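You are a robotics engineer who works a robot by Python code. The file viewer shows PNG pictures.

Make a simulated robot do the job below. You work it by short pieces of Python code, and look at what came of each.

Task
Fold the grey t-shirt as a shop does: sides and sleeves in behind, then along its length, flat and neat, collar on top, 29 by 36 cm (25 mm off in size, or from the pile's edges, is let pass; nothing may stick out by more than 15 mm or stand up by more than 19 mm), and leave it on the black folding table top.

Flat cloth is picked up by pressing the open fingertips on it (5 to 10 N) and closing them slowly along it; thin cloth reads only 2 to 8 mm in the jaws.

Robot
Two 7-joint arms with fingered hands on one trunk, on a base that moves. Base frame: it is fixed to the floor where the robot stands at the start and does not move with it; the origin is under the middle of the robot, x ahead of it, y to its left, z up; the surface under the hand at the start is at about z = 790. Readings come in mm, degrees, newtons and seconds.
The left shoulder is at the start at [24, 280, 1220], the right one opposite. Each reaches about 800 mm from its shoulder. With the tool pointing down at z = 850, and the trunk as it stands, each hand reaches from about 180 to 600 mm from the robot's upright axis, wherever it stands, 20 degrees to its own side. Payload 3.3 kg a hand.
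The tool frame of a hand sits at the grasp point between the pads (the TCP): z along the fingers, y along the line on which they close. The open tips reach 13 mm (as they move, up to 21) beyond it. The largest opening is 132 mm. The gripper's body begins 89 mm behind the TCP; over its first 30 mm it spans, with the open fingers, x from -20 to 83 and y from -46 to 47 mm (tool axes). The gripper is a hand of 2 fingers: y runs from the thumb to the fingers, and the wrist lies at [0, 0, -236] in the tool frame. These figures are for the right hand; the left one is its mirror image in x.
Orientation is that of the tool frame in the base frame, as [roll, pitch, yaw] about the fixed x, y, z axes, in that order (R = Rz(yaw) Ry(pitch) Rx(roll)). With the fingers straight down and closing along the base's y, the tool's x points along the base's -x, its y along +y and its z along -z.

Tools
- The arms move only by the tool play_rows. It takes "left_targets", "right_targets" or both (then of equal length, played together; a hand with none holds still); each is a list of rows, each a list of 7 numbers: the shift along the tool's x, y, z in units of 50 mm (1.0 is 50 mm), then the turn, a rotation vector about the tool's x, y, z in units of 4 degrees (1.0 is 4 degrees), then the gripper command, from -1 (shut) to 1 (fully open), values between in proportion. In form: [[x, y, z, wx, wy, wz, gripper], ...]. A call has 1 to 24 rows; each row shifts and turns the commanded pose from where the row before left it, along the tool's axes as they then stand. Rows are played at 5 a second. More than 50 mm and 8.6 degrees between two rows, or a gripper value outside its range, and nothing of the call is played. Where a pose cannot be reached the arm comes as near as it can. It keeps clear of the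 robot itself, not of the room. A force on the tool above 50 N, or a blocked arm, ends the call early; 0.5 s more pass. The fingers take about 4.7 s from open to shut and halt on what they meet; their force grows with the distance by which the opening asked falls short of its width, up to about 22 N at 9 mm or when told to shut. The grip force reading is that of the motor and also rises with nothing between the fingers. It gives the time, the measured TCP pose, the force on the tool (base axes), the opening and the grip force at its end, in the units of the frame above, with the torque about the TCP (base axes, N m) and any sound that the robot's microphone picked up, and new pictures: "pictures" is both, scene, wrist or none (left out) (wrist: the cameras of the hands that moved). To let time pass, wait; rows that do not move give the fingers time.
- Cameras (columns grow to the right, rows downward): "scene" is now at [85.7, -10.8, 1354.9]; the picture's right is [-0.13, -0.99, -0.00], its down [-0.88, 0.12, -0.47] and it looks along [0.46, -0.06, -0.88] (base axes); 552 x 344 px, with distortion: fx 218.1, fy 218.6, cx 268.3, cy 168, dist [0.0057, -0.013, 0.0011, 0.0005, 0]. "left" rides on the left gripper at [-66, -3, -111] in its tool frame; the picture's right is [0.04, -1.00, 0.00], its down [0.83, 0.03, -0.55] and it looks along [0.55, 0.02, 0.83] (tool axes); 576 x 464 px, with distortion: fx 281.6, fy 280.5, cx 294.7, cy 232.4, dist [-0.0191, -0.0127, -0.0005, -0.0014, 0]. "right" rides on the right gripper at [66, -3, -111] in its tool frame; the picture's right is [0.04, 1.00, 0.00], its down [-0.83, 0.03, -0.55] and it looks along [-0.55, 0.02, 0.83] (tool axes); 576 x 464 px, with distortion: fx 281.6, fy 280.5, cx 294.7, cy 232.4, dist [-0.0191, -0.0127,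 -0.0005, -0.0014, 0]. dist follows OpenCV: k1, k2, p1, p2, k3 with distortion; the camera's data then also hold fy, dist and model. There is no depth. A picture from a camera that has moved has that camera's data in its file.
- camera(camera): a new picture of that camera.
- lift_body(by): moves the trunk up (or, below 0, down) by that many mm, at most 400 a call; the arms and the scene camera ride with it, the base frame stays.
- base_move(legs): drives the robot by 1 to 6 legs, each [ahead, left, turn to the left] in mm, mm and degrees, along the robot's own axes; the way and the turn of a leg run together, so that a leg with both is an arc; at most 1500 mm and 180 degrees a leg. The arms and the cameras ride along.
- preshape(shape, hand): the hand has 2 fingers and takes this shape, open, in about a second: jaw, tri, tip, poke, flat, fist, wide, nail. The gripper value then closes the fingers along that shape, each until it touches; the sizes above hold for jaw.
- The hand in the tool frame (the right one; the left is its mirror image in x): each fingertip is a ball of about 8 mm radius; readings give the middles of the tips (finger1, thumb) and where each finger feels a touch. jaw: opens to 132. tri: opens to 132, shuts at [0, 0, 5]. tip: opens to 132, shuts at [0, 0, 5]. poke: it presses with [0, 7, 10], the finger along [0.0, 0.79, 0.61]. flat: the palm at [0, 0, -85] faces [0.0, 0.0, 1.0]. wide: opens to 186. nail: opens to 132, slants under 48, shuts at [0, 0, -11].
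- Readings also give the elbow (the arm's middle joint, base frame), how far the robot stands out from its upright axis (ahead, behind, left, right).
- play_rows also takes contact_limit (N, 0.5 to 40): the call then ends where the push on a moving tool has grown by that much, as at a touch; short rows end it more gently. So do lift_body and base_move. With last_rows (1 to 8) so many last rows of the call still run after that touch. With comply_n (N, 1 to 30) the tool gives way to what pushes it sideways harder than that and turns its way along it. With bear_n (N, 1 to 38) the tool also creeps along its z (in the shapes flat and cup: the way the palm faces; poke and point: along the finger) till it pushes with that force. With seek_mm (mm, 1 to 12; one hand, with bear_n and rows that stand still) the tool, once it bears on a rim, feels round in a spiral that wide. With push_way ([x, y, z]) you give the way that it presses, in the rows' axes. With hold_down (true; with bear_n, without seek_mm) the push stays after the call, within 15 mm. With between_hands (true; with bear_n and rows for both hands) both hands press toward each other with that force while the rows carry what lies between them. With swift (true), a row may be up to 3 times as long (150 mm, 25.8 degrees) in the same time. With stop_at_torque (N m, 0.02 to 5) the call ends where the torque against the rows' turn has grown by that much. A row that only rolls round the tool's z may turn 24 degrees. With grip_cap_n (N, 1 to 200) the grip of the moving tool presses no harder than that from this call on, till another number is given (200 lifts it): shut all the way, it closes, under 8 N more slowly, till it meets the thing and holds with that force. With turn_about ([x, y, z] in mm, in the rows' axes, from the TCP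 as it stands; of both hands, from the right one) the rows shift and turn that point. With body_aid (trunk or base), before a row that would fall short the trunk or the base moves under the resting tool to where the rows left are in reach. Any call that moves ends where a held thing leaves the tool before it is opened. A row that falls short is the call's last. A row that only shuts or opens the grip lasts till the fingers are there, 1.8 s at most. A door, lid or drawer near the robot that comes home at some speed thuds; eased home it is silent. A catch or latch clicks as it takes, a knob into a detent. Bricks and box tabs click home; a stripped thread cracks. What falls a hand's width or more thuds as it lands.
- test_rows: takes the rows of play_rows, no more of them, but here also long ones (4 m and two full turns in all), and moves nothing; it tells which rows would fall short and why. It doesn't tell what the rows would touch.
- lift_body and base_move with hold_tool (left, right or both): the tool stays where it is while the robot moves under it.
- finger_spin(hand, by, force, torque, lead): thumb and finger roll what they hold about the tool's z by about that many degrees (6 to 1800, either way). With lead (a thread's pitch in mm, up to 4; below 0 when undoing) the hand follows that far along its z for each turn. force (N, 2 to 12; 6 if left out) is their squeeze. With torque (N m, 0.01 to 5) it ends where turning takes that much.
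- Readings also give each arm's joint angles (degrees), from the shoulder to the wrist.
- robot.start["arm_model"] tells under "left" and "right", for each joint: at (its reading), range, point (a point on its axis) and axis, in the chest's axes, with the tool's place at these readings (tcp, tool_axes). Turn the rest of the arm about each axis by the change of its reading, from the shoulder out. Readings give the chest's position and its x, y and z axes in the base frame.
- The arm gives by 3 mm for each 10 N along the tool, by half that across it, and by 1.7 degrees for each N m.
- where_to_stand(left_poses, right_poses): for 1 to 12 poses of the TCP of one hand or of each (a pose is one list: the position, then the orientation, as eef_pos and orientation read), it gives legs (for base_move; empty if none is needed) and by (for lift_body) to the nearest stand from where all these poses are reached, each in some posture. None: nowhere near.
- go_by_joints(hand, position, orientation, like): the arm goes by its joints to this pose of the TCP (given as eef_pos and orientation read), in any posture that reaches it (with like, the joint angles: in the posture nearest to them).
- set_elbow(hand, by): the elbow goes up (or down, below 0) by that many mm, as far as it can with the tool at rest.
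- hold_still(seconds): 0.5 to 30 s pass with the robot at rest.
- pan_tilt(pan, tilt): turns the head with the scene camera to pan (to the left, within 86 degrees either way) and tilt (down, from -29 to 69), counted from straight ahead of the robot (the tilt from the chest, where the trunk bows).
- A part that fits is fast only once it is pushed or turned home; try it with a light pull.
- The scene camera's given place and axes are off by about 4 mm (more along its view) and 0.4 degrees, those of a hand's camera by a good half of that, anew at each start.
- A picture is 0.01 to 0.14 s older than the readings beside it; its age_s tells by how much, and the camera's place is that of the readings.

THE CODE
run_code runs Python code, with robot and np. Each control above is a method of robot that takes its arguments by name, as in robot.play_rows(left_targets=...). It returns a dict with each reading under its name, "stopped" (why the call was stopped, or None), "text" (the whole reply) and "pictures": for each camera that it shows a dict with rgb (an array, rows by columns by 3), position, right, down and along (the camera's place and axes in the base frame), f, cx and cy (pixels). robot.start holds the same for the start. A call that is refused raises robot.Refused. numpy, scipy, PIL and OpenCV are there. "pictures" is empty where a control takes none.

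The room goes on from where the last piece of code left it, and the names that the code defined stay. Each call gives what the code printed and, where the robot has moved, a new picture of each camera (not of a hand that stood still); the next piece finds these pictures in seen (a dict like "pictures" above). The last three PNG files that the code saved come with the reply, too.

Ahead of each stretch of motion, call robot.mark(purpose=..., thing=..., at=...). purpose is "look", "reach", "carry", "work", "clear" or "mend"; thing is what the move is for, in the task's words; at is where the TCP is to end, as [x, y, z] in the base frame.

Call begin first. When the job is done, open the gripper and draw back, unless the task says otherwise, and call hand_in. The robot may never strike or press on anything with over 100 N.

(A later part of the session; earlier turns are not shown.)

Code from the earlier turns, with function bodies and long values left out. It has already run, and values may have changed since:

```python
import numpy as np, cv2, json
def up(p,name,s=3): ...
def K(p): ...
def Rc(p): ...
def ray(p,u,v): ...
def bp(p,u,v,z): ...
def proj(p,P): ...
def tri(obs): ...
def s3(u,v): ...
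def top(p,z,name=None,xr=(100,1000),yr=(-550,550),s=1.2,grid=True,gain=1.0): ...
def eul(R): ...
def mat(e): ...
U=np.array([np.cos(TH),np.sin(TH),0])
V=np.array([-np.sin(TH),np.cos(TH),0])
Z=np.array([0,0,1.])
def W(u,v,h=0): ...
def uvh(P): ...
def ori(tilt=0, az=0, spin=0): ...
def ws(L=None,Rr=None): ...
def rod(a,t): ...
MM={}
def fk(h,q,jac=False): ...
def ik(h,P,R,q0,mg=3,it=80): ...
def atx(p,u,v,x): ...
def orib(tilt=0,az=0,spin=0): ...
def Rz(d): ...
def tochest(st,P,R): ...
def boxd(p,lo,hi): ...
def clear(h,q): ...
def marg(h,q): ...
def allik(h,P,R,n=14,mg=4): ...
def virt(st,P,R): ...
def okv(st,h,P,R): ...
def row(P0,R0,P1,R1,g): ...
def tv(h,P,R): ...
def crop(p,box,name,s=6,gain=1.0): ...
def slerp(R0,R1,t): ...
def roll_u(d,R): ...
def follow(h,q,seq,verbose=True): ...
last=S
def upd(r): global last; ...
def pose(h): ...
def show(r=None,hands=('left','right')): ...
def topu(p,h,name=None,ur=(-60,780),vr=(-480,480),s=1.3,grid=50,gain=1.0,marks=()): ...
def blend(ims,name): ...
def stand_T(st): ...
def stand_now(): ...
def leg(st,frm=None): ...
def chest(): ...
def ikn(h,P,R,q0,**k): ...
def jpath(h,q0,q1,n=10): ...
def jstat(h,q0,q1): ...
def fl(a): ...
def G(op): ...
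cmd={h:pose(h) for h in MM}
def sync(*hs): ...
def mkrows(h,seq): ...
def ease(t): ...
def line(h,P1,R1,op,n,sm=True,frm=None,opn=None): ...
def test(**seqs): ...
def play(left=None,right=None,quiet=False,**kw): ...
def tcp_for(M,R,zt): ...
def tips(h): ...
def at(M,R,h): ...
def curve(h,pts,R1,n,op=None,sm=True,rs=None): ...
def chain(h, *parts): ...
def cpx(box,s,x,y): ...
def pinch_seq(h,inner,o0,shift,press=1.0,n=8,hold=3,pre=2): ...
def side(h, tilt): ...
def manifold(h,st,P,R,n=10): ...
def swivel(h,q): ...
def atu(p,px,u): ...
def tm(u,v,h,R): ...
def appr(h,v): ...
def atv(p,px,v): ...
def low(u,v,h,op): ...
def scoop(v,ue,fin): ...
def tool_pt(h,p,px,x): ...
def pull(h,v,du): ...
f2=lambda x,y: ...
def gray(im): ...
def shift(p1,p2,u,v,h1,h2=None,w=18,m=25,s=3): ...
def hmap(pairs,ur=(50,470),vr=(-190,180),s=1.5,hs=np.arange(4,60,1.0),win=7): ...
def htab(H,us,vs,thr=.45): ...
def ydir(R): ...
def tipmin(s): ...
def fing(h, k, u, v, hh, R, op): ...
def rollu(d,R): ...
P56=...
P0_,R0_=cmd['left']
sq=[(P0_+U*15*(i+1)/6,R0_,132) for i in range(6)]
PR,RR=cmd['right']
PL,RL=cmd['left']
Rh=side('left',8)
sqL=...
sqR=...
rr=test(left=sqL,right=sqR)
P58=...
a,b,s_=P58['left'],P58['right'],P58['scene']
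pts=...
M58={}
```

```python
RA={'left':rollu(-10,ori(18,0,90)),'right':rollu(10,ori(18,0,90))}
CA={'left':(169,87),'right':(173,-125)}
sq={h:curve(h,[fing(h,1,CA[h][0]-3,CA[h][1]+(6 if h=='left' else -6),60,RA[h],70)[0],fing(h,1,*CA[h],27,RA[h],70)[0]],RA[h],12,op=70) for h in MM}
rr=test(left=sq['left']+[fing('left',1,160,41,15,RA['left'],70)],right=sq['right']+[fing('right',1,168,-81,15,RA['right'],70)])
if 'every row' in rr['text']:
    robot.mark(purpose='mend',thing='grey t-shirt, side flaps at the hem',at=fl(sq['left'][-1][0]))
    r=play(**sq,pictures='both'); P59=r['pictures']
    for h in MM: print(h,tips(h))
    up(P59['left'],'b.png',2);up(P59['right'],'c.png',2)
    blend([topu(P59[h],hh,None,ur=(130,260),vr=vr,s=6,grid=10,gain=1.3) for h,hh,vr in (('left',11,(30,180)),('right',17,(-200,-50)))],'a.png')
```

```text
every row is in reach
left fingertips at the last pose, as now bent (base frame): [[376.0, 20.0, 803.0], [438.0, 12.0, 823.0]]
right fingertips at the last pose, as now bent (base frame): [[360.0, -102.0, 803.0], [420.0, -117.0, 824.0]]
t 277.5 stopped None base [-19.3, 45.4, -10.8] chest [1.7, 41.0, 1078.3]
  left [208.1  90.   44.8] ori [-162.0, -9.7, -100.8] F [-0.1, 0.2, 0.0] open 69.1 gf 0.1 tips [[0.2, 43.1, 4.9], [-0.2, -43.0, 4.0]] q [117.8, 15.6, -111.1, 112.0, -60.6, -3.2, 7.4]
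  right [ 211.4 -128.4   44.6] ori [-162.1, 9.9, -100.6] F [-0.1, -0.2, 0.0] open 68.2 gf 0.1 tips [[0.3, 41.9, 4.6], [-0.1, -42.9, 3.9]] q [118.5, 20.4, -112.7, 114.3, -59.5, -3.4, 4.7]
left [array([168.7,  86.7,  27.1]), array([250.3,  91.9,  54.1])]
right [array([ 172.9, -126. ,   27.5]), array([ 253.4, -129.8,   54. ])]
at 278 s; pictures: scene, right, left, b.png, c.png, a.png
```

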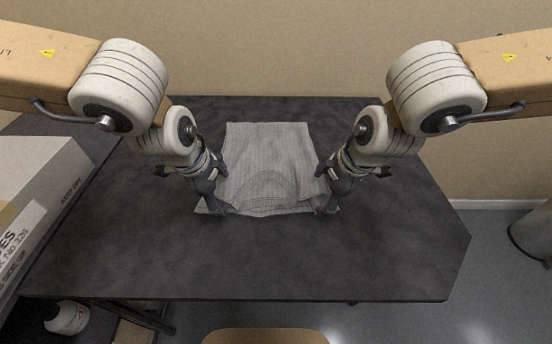

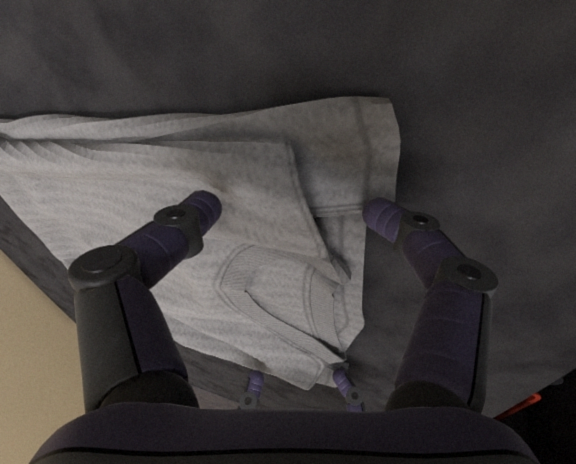

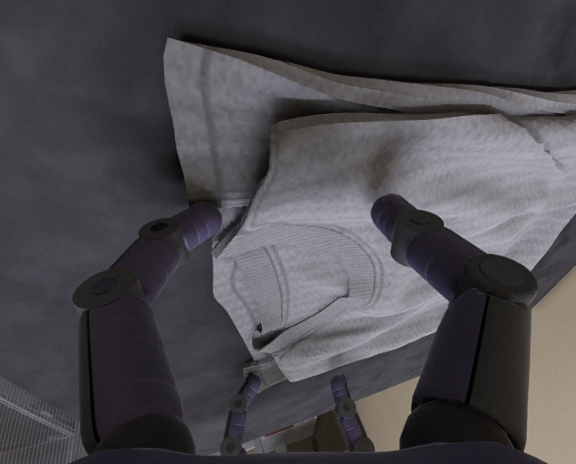

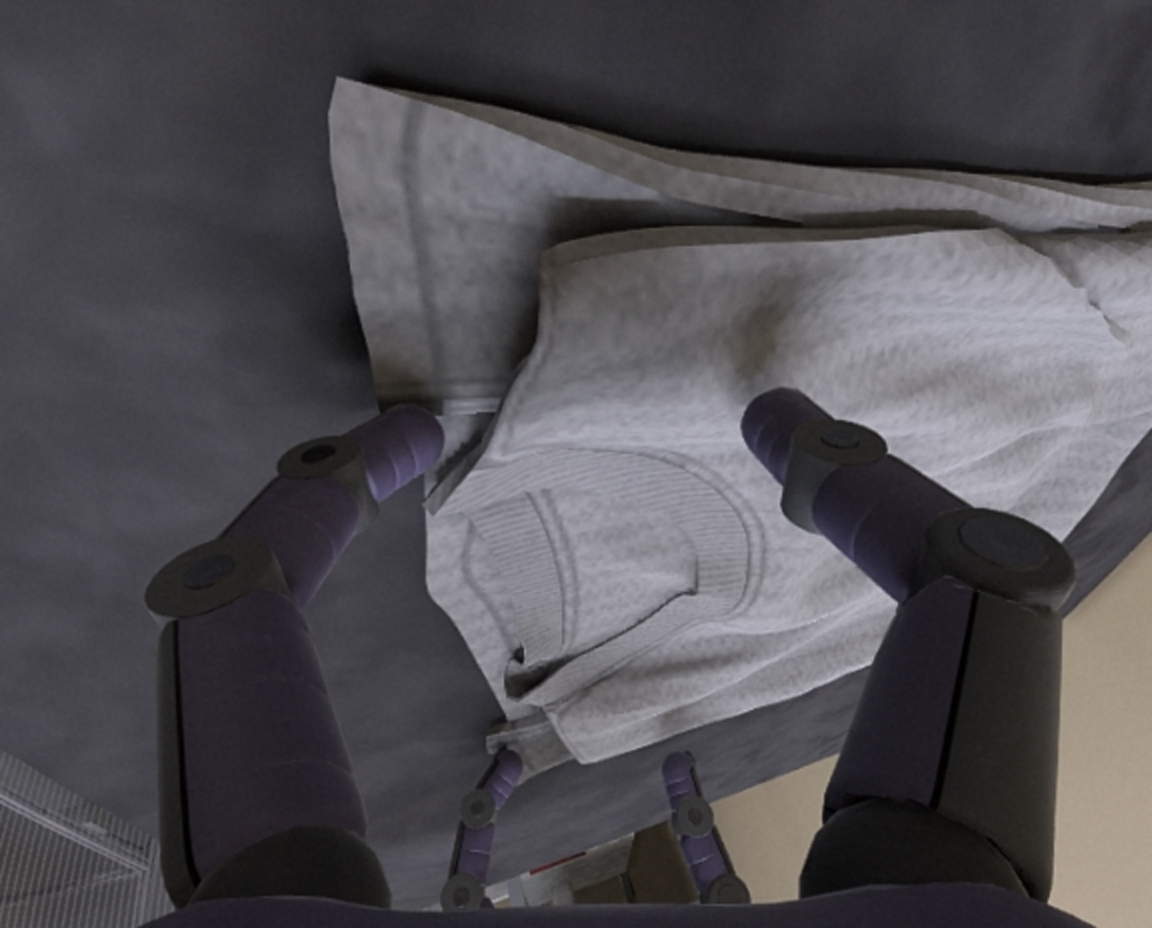

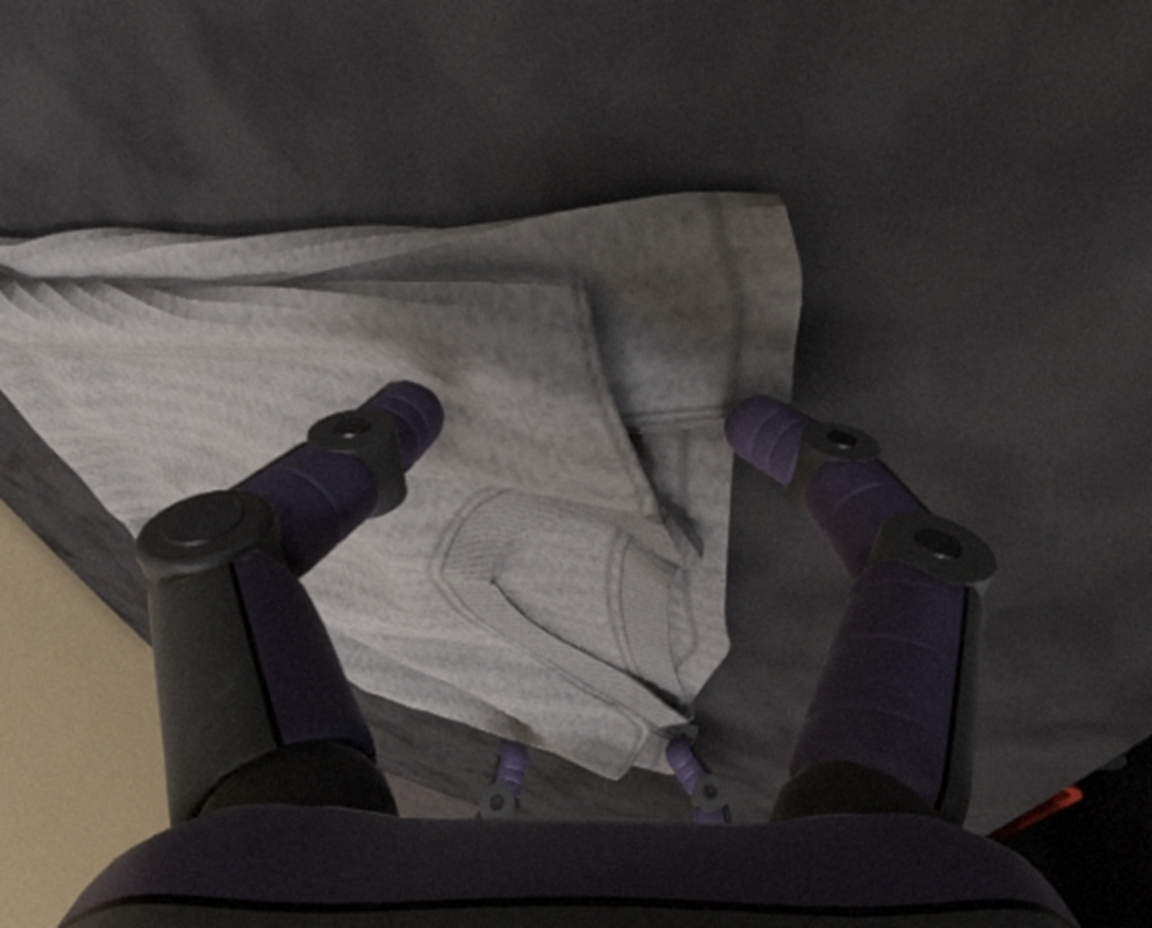

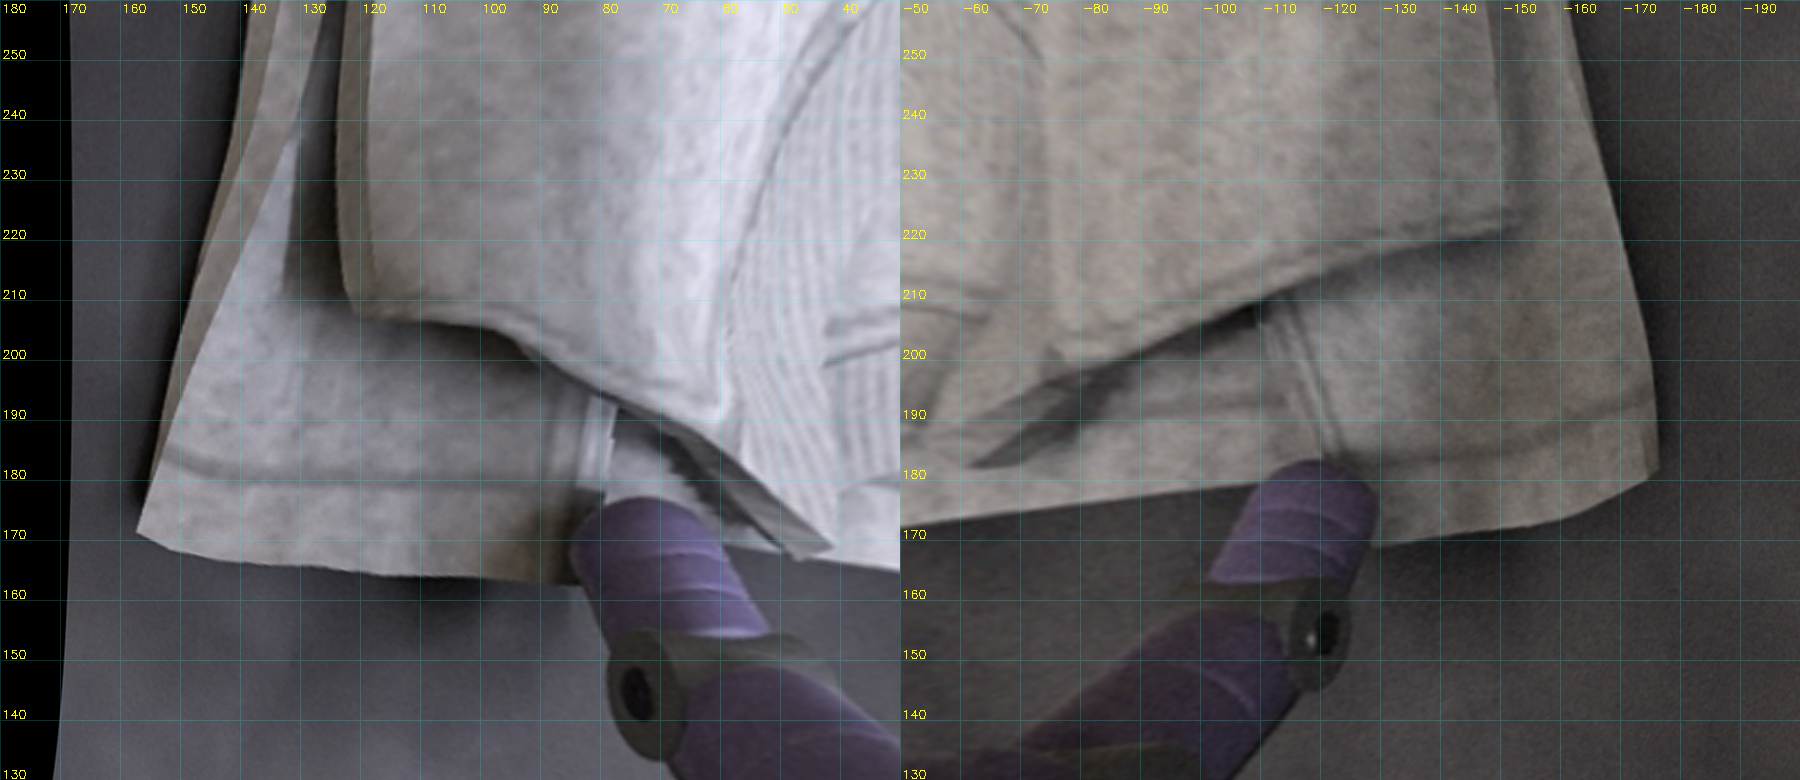

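```python
CA={'left':(166,86),'right':(172.5,-126)}
sq={h:chain(h,(*fing(h,1,*CA[h],16.2,RA[h],70),4,True)) for h in MM}
robot.mark(purpose='mend',thing='grey t-shirt, side flaps at the hem',at=fl(fing('left',1,161,64,15.5,RA['left'],70)[0]))
r=play(**sq)
CB={'left':(161,64),'right':(169,-104)}
sq={h:chain(h,(*fing(h,1,*CA[h],15.3,RA[h],70),2),(*fing(h,1,*CB[h],15.3,RA[h],70),7)) for h in MM}
r=play(**sq,bear_n=3,pictures='both'); P60=r['pictures']
for h in MM: print(h,tips(h))
up(P60['left'],'b.png',2);up(P60['right'],'c.png',2)
blend([topu(P60[h],hh,None,ur=(130,280),vr=vr,s=5,grid=10,gain=1.3) for h,hh,vr in (('left',11,(-10,180)),('right',14,(-200,-10)))],'a.png')
```

```text
t 279.0 stopped None base [-19.3, 45.4, -10.8] chest [1.4, 41.1, 1078.2]
  left [205.5  89.4  34.7] ori [-162.1, -9.7, -100.7] F [-0.2, 0.5, 1.3] open 68.9 gf 0.1 tips [[0.2, 43.1, 4.9], [-0.2, -43.0, 4.0]] q [117.3, 15.0, -112.9, 112.4, -59.0, -4.5, 8.0]
  right [ 211.8 -128.7   34.2] ori [-162.2, 10.0, -100.6] F [-0.5, -0.3, 1.5] open 67.9 gf 0.0 tips [[0.3, 41.9, 4.6], [-0.1, -42.9, 3.9]] q [117.0, 20.3, -113.3, 113.9, -58.8, -4.8, 4.1]
t 281.3 stopped None base [-19.3, 45.4, -10.8] chest [1.3, 41.1, 1078.2]
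  left [200.1  68.   34.7] ori [-162.2, -9.7, -100.8] F [0.2, 0.6, 0.8] open 69.6 gf 0.1 tips [[0.2, 43.1, 4.9], [-0.2, -43.0, 4.0]] q [116.9, 11.1, -111.5, 110.9, -59.9, -4.3, 10.7]
  right [ 208.  -107.4   35.2] ori [-162.0, 10.0, -100.5] F [-0.2, -1.0, 2.8] open 70.1 gf 0.0 tips [[-0.9, 44.5, 6.5], [-0.1, -42.9, 3.9]] q [116.6, 16.4, -112.0, 112.7, -59.7, -5.0, 7.0]
left [array([160.5,  64.7,  17.1]), array([242.2,  69.8,  43.9])]
right [array([ 167.6, -103.3,   15.7]), array([ 250. , -108.7,   44.6])]
at 281 s; pictures: scene, right, left, b.png, c.png, a.png
```

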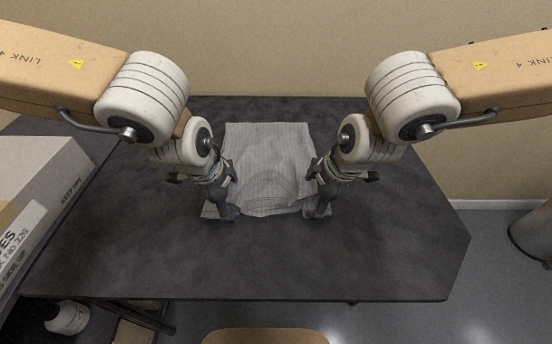

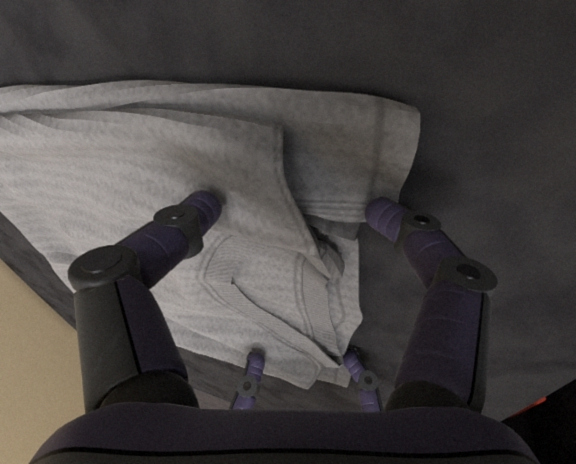

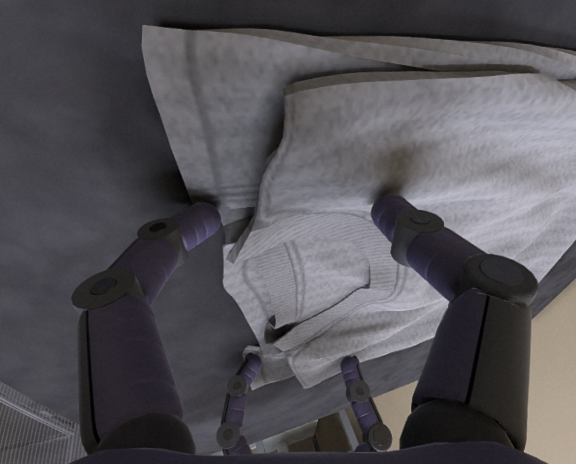

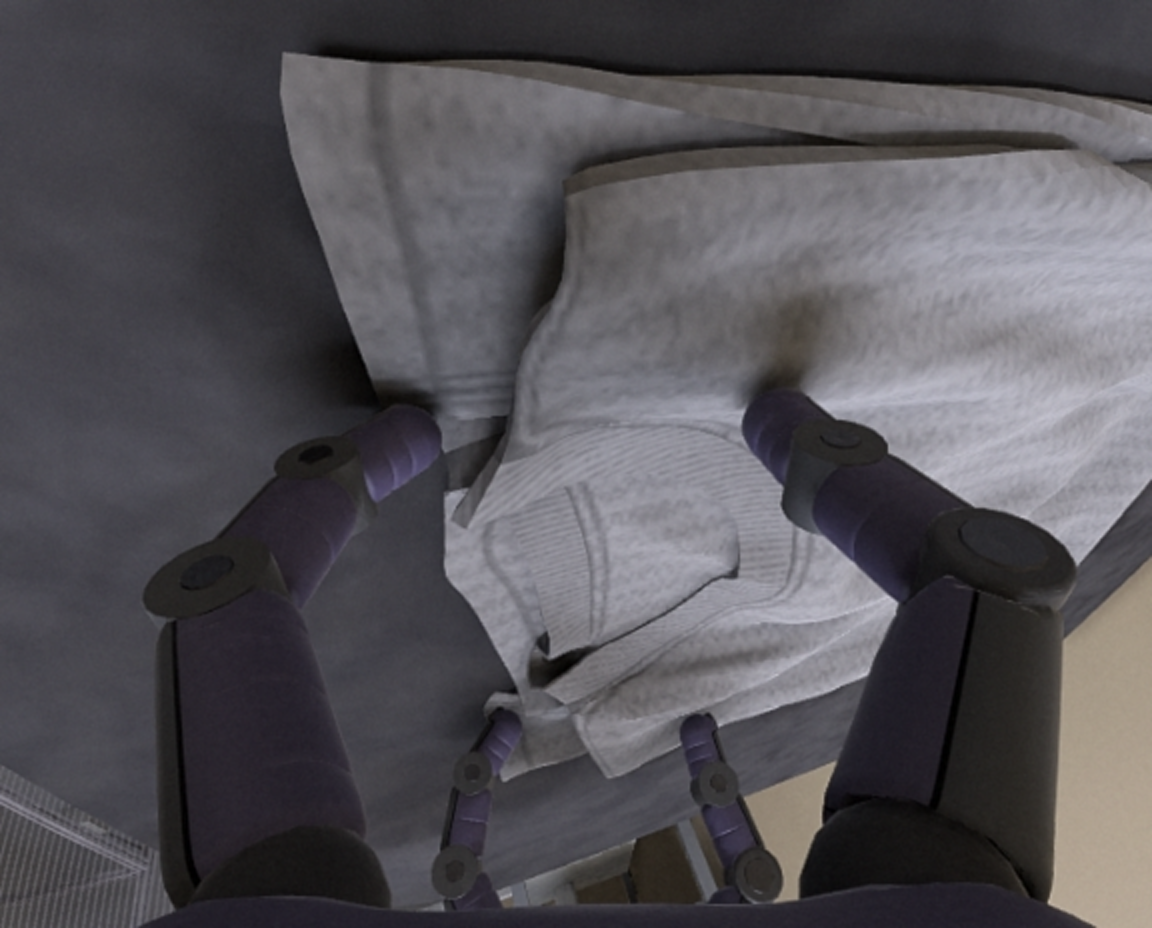

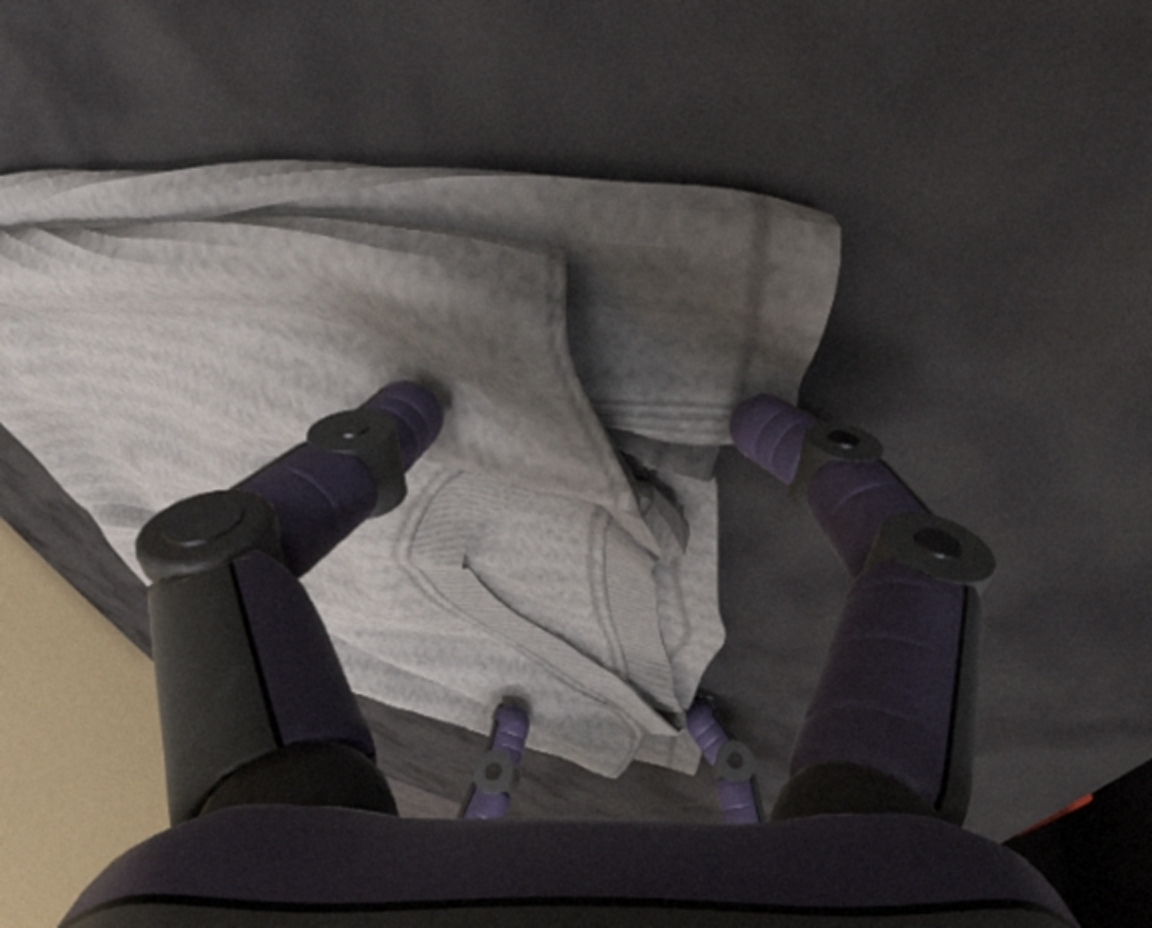

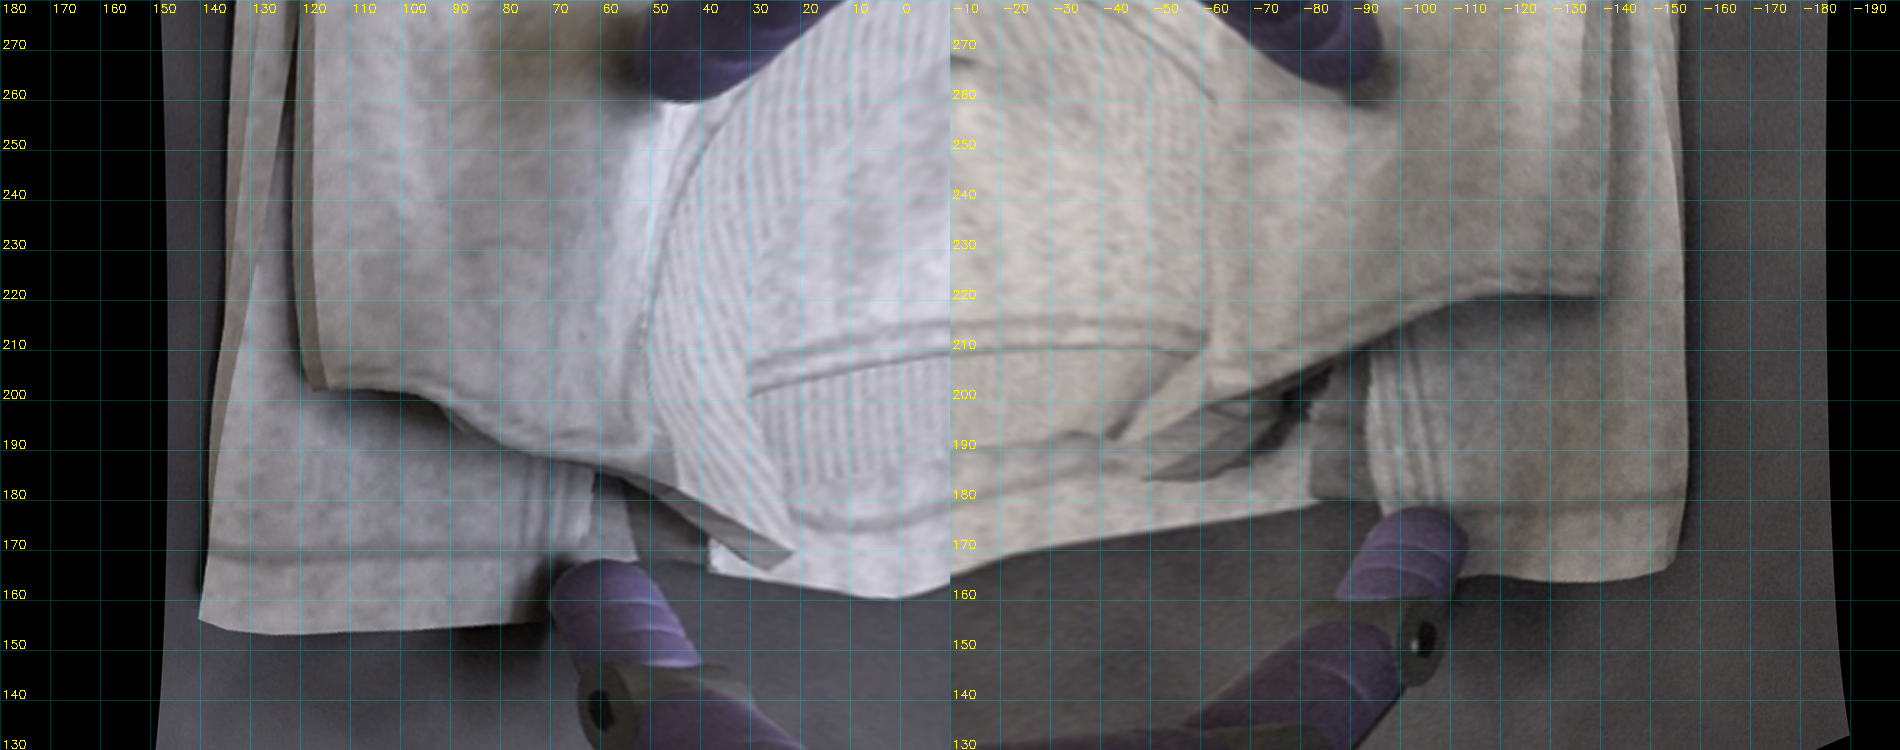

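```python
a,b,s_=P60['left'],P60['right'],P60['scene']
crop(s_,(195,150,340,235),'a.png',8,1.4);crop(a,(180,185,330,400),'b.png',5,1.4);crop(b,(280,185,420,400),'c.png',5,1.5)
print(uvh(a['position']),uvh(b['position']))
```

```text
[168.7 151.9 128.9] [ 177.1 -191.5  128.8]
at 281 s; pictures: a.png, b.png, c.png
```

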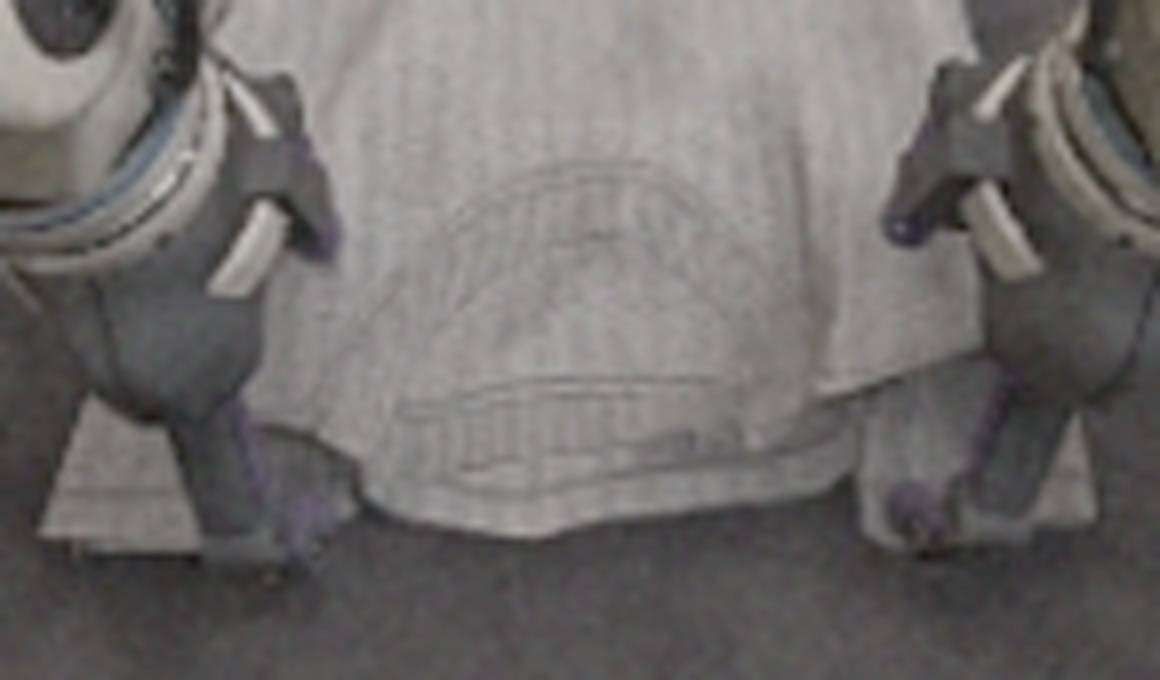

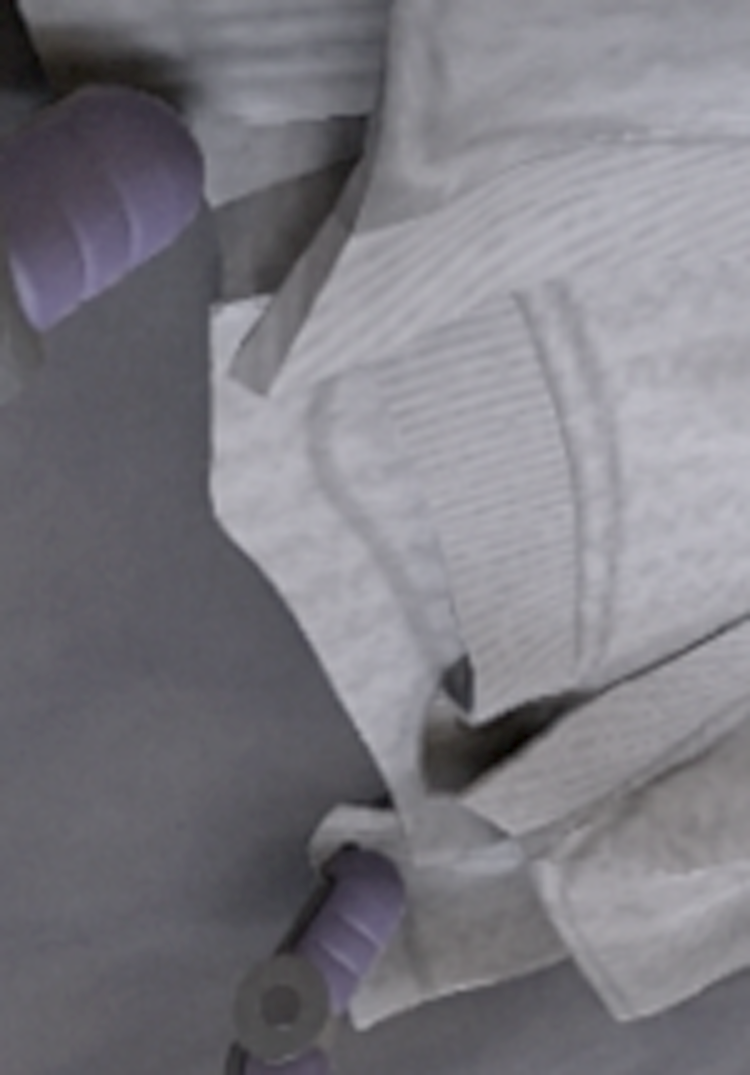

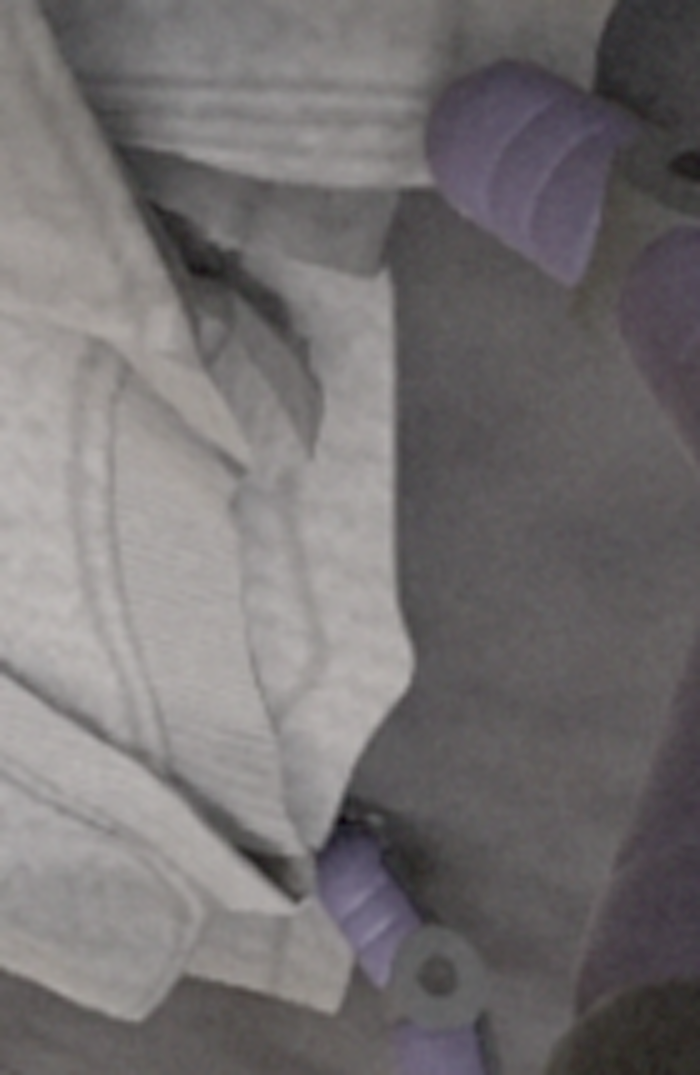

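```python
sync()
def neartip(h): 
    P,R=cmd[h];return uvh(P+R@np.array([0,43,5.]))
print([neartip(h) for h in MM])
sq={'left':line('left',cmd['left'][0]-V*12+U*1-Z*1.2,None,70,5),'right':line('right',cmd['right'][0]+V*12+U*1-Z*0.6,None,70,5)}
robot.mark(purpose='mend',thing='grey t-shirt, side flaps at the hem',at=fl(sq['left'][-1][0]))
r=play(**sq,pictures='both'); P61=r['pictures']
for h in MM: print(h,tips(h))
crop(P61['scene'],(195,150,340,235),'a.png',8,1.4);up(P61['left'],'b.png',2);up(P61['right'],'c.png',2)
```

```text
[array([160.7,  64.9,  17.1]), array([ 168.6, -104.6,   17.4])]
t 282.9 stopped None base [-19.3, 45.4, -10.8] chest [1.2, 41.0, 1078.2]
  left [201.6  55.3  34.2] ori [-162.2, -9.6, -100.8] F [0.0, 1.1, 3.7] open 69.1 gf 0.0 tips [[0.2, 43.1, 4.9], [-0.2, -43.0, 4.0]] q [116.5, 8.7, -111.1, 108.5, -60.1, -3.8, 11.0]
  right [208.7 -95.7  34.6] ori [-162.1, 10.0, -100.6] F [-0.1, -1.1, 2.2] open 68.6 gf 0.1 tips [[-0.5, 42.8, 4.5], [-0.1, -42.9, 3.9]] q [116.2, 14.1, -111.5, 110.8, -59.9, -4.6, 7.7]
left [array([162. ,  52.1,  16.6]), array([243.7,  57.1,  43.4])]
right [array([169.3, -92.4,  17.5]), array([250.7, -97. ,  43.9])]
at 283 s; pictures: scene, right, left, a.png, b.png, c.png
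```

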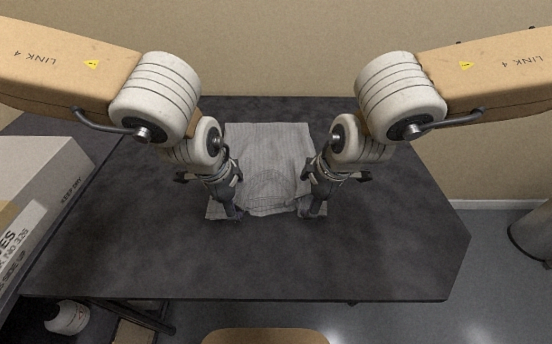

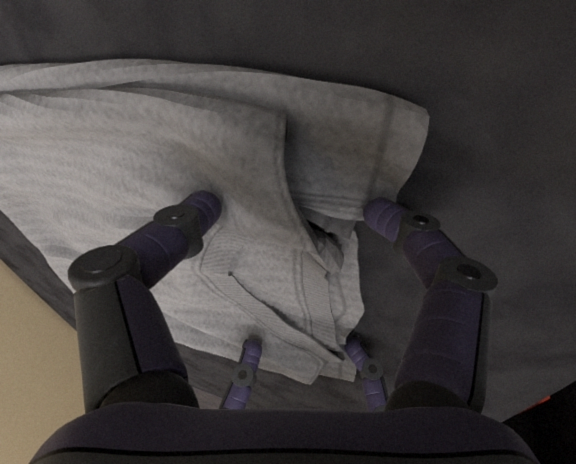

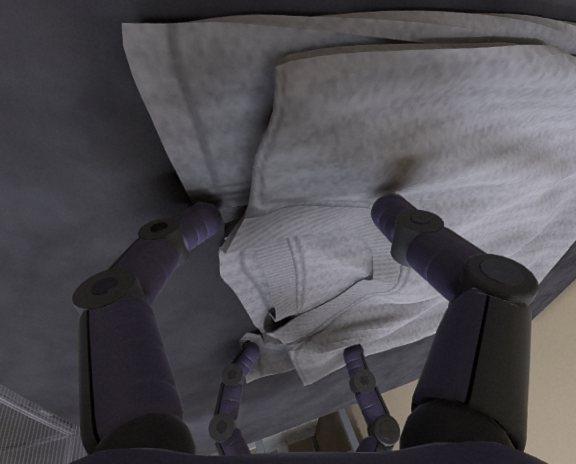

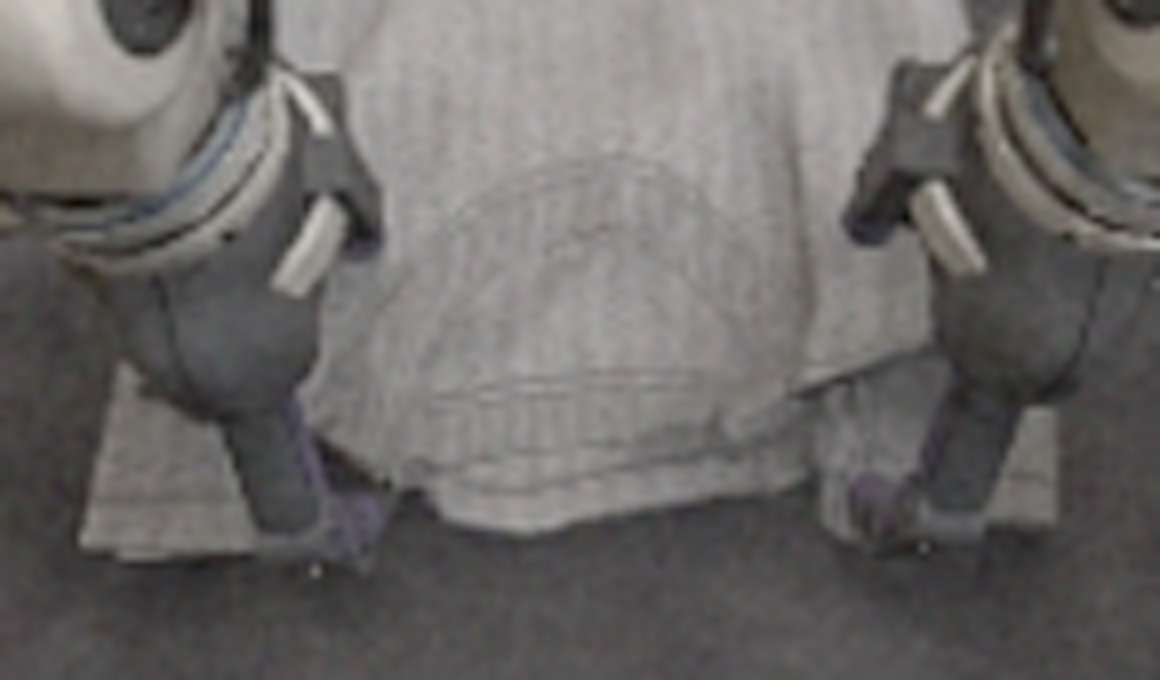

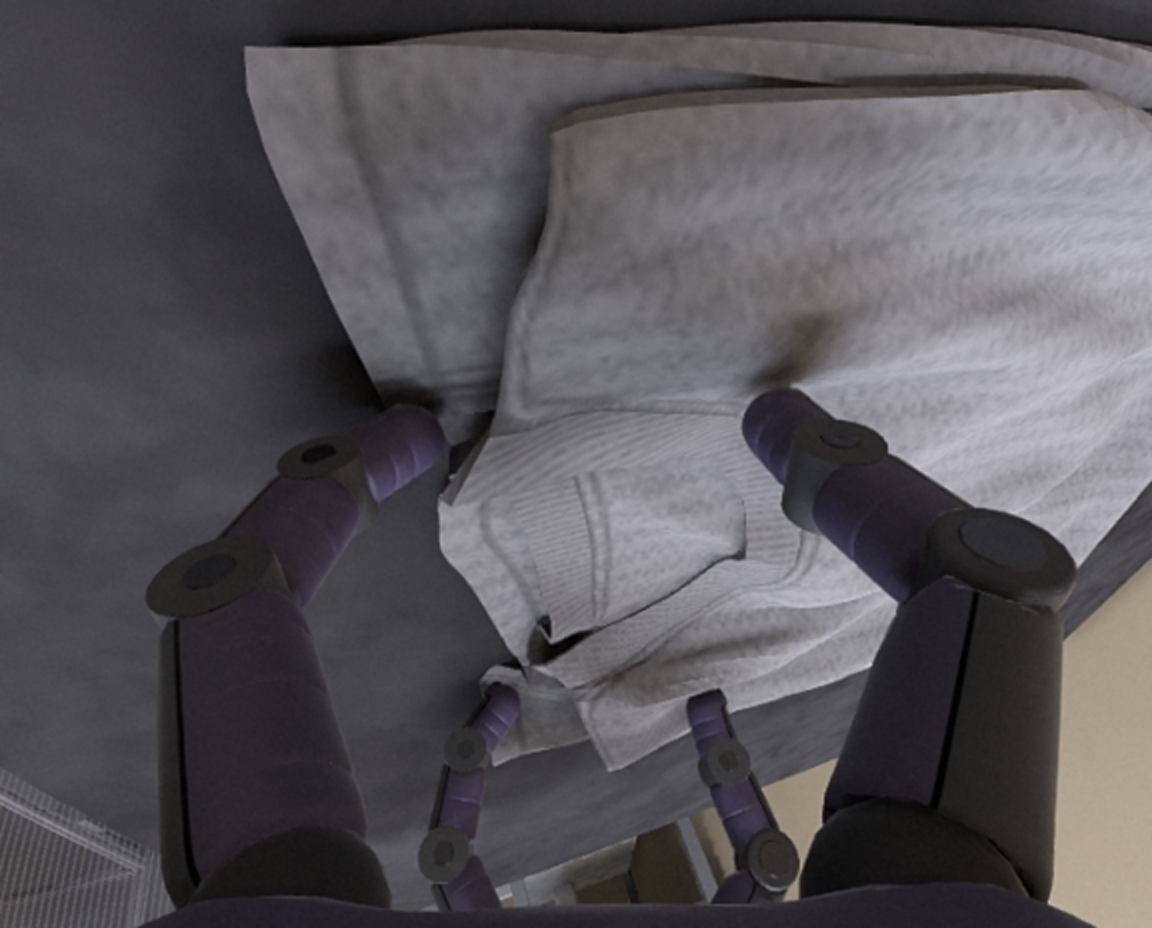

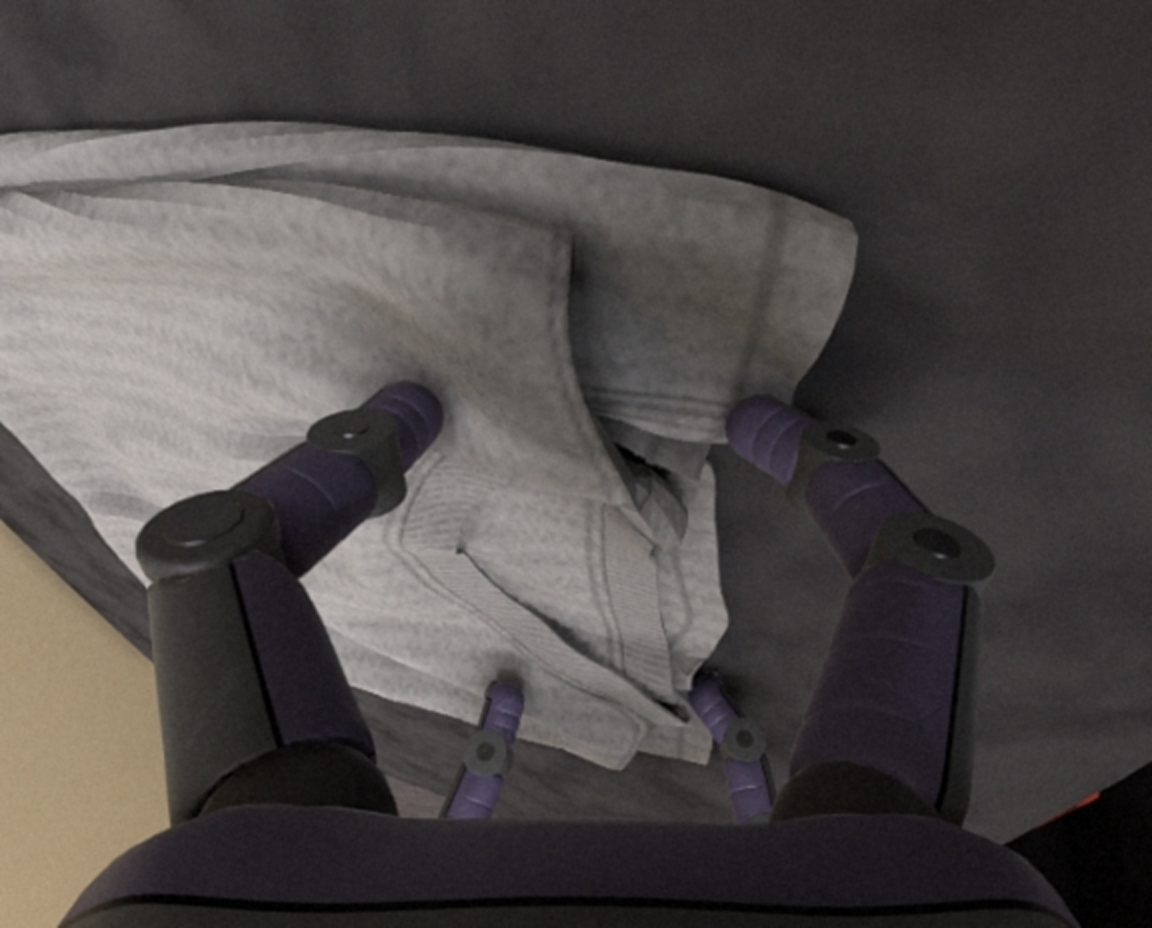

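```python
sq={}
for h,s in (('left',1),('right',-1)):
    P,R=cmd[h]
    sq[h]=chain(h,(P+V*s*8+U*1,R,70,3),(P+V*s*9+Z*14,R,70,2))
    sq[h]+=line(h,W(172,s*145-6,115),side(h,8),50,9,frm=sq[h][-1])
robot.mark(purpose='mend',thing='grey t-shirt, side flaps at the hem',at=fl(sq['left'][-1][0]))
r=play(**sq,pictures='both'); sync(); P62=r['pictures']
crop(P62['scene'],(180,105,360,235),'a.png',6,1.3);crop(P62['left'],(230,120,480,400),'b.png',4,1.3);crop(P62['right'],(100,110,350,390),'c.png',4,1.4)
```

```text
t 286.7 stopped None base [-19.3, 45.4, -10.8] chest [1.5, 41.2, 1077.6]
  left [172.5 138.4 114.5] ori [-171.6, -0.2, -100.9] F [0.1, 0.1, 0.4] open 50.9 gf 0.0 tips [[-0.1, 34.5, 5.2], [0.1, -34.4, 4.5]] q [129.6, 16.8, -107.5, 110.1, -72.1, 20.9, 2.4]
  right [ 172.  -150.4  113.5] ori [-172.1, 0.1, -101.1] F [-0.1, -0.5, -0.1] open 49.2 gf 0.0 tips [[-0.5, 33.1, 5.6], [0.1, -33.1, 5.1]] q [131.1, 15.7, -109.7, 110.0, -69.7, 22.1, 3.9]
at 287 s; pictures: scene, right, left, a.png, b.png, c.png
```

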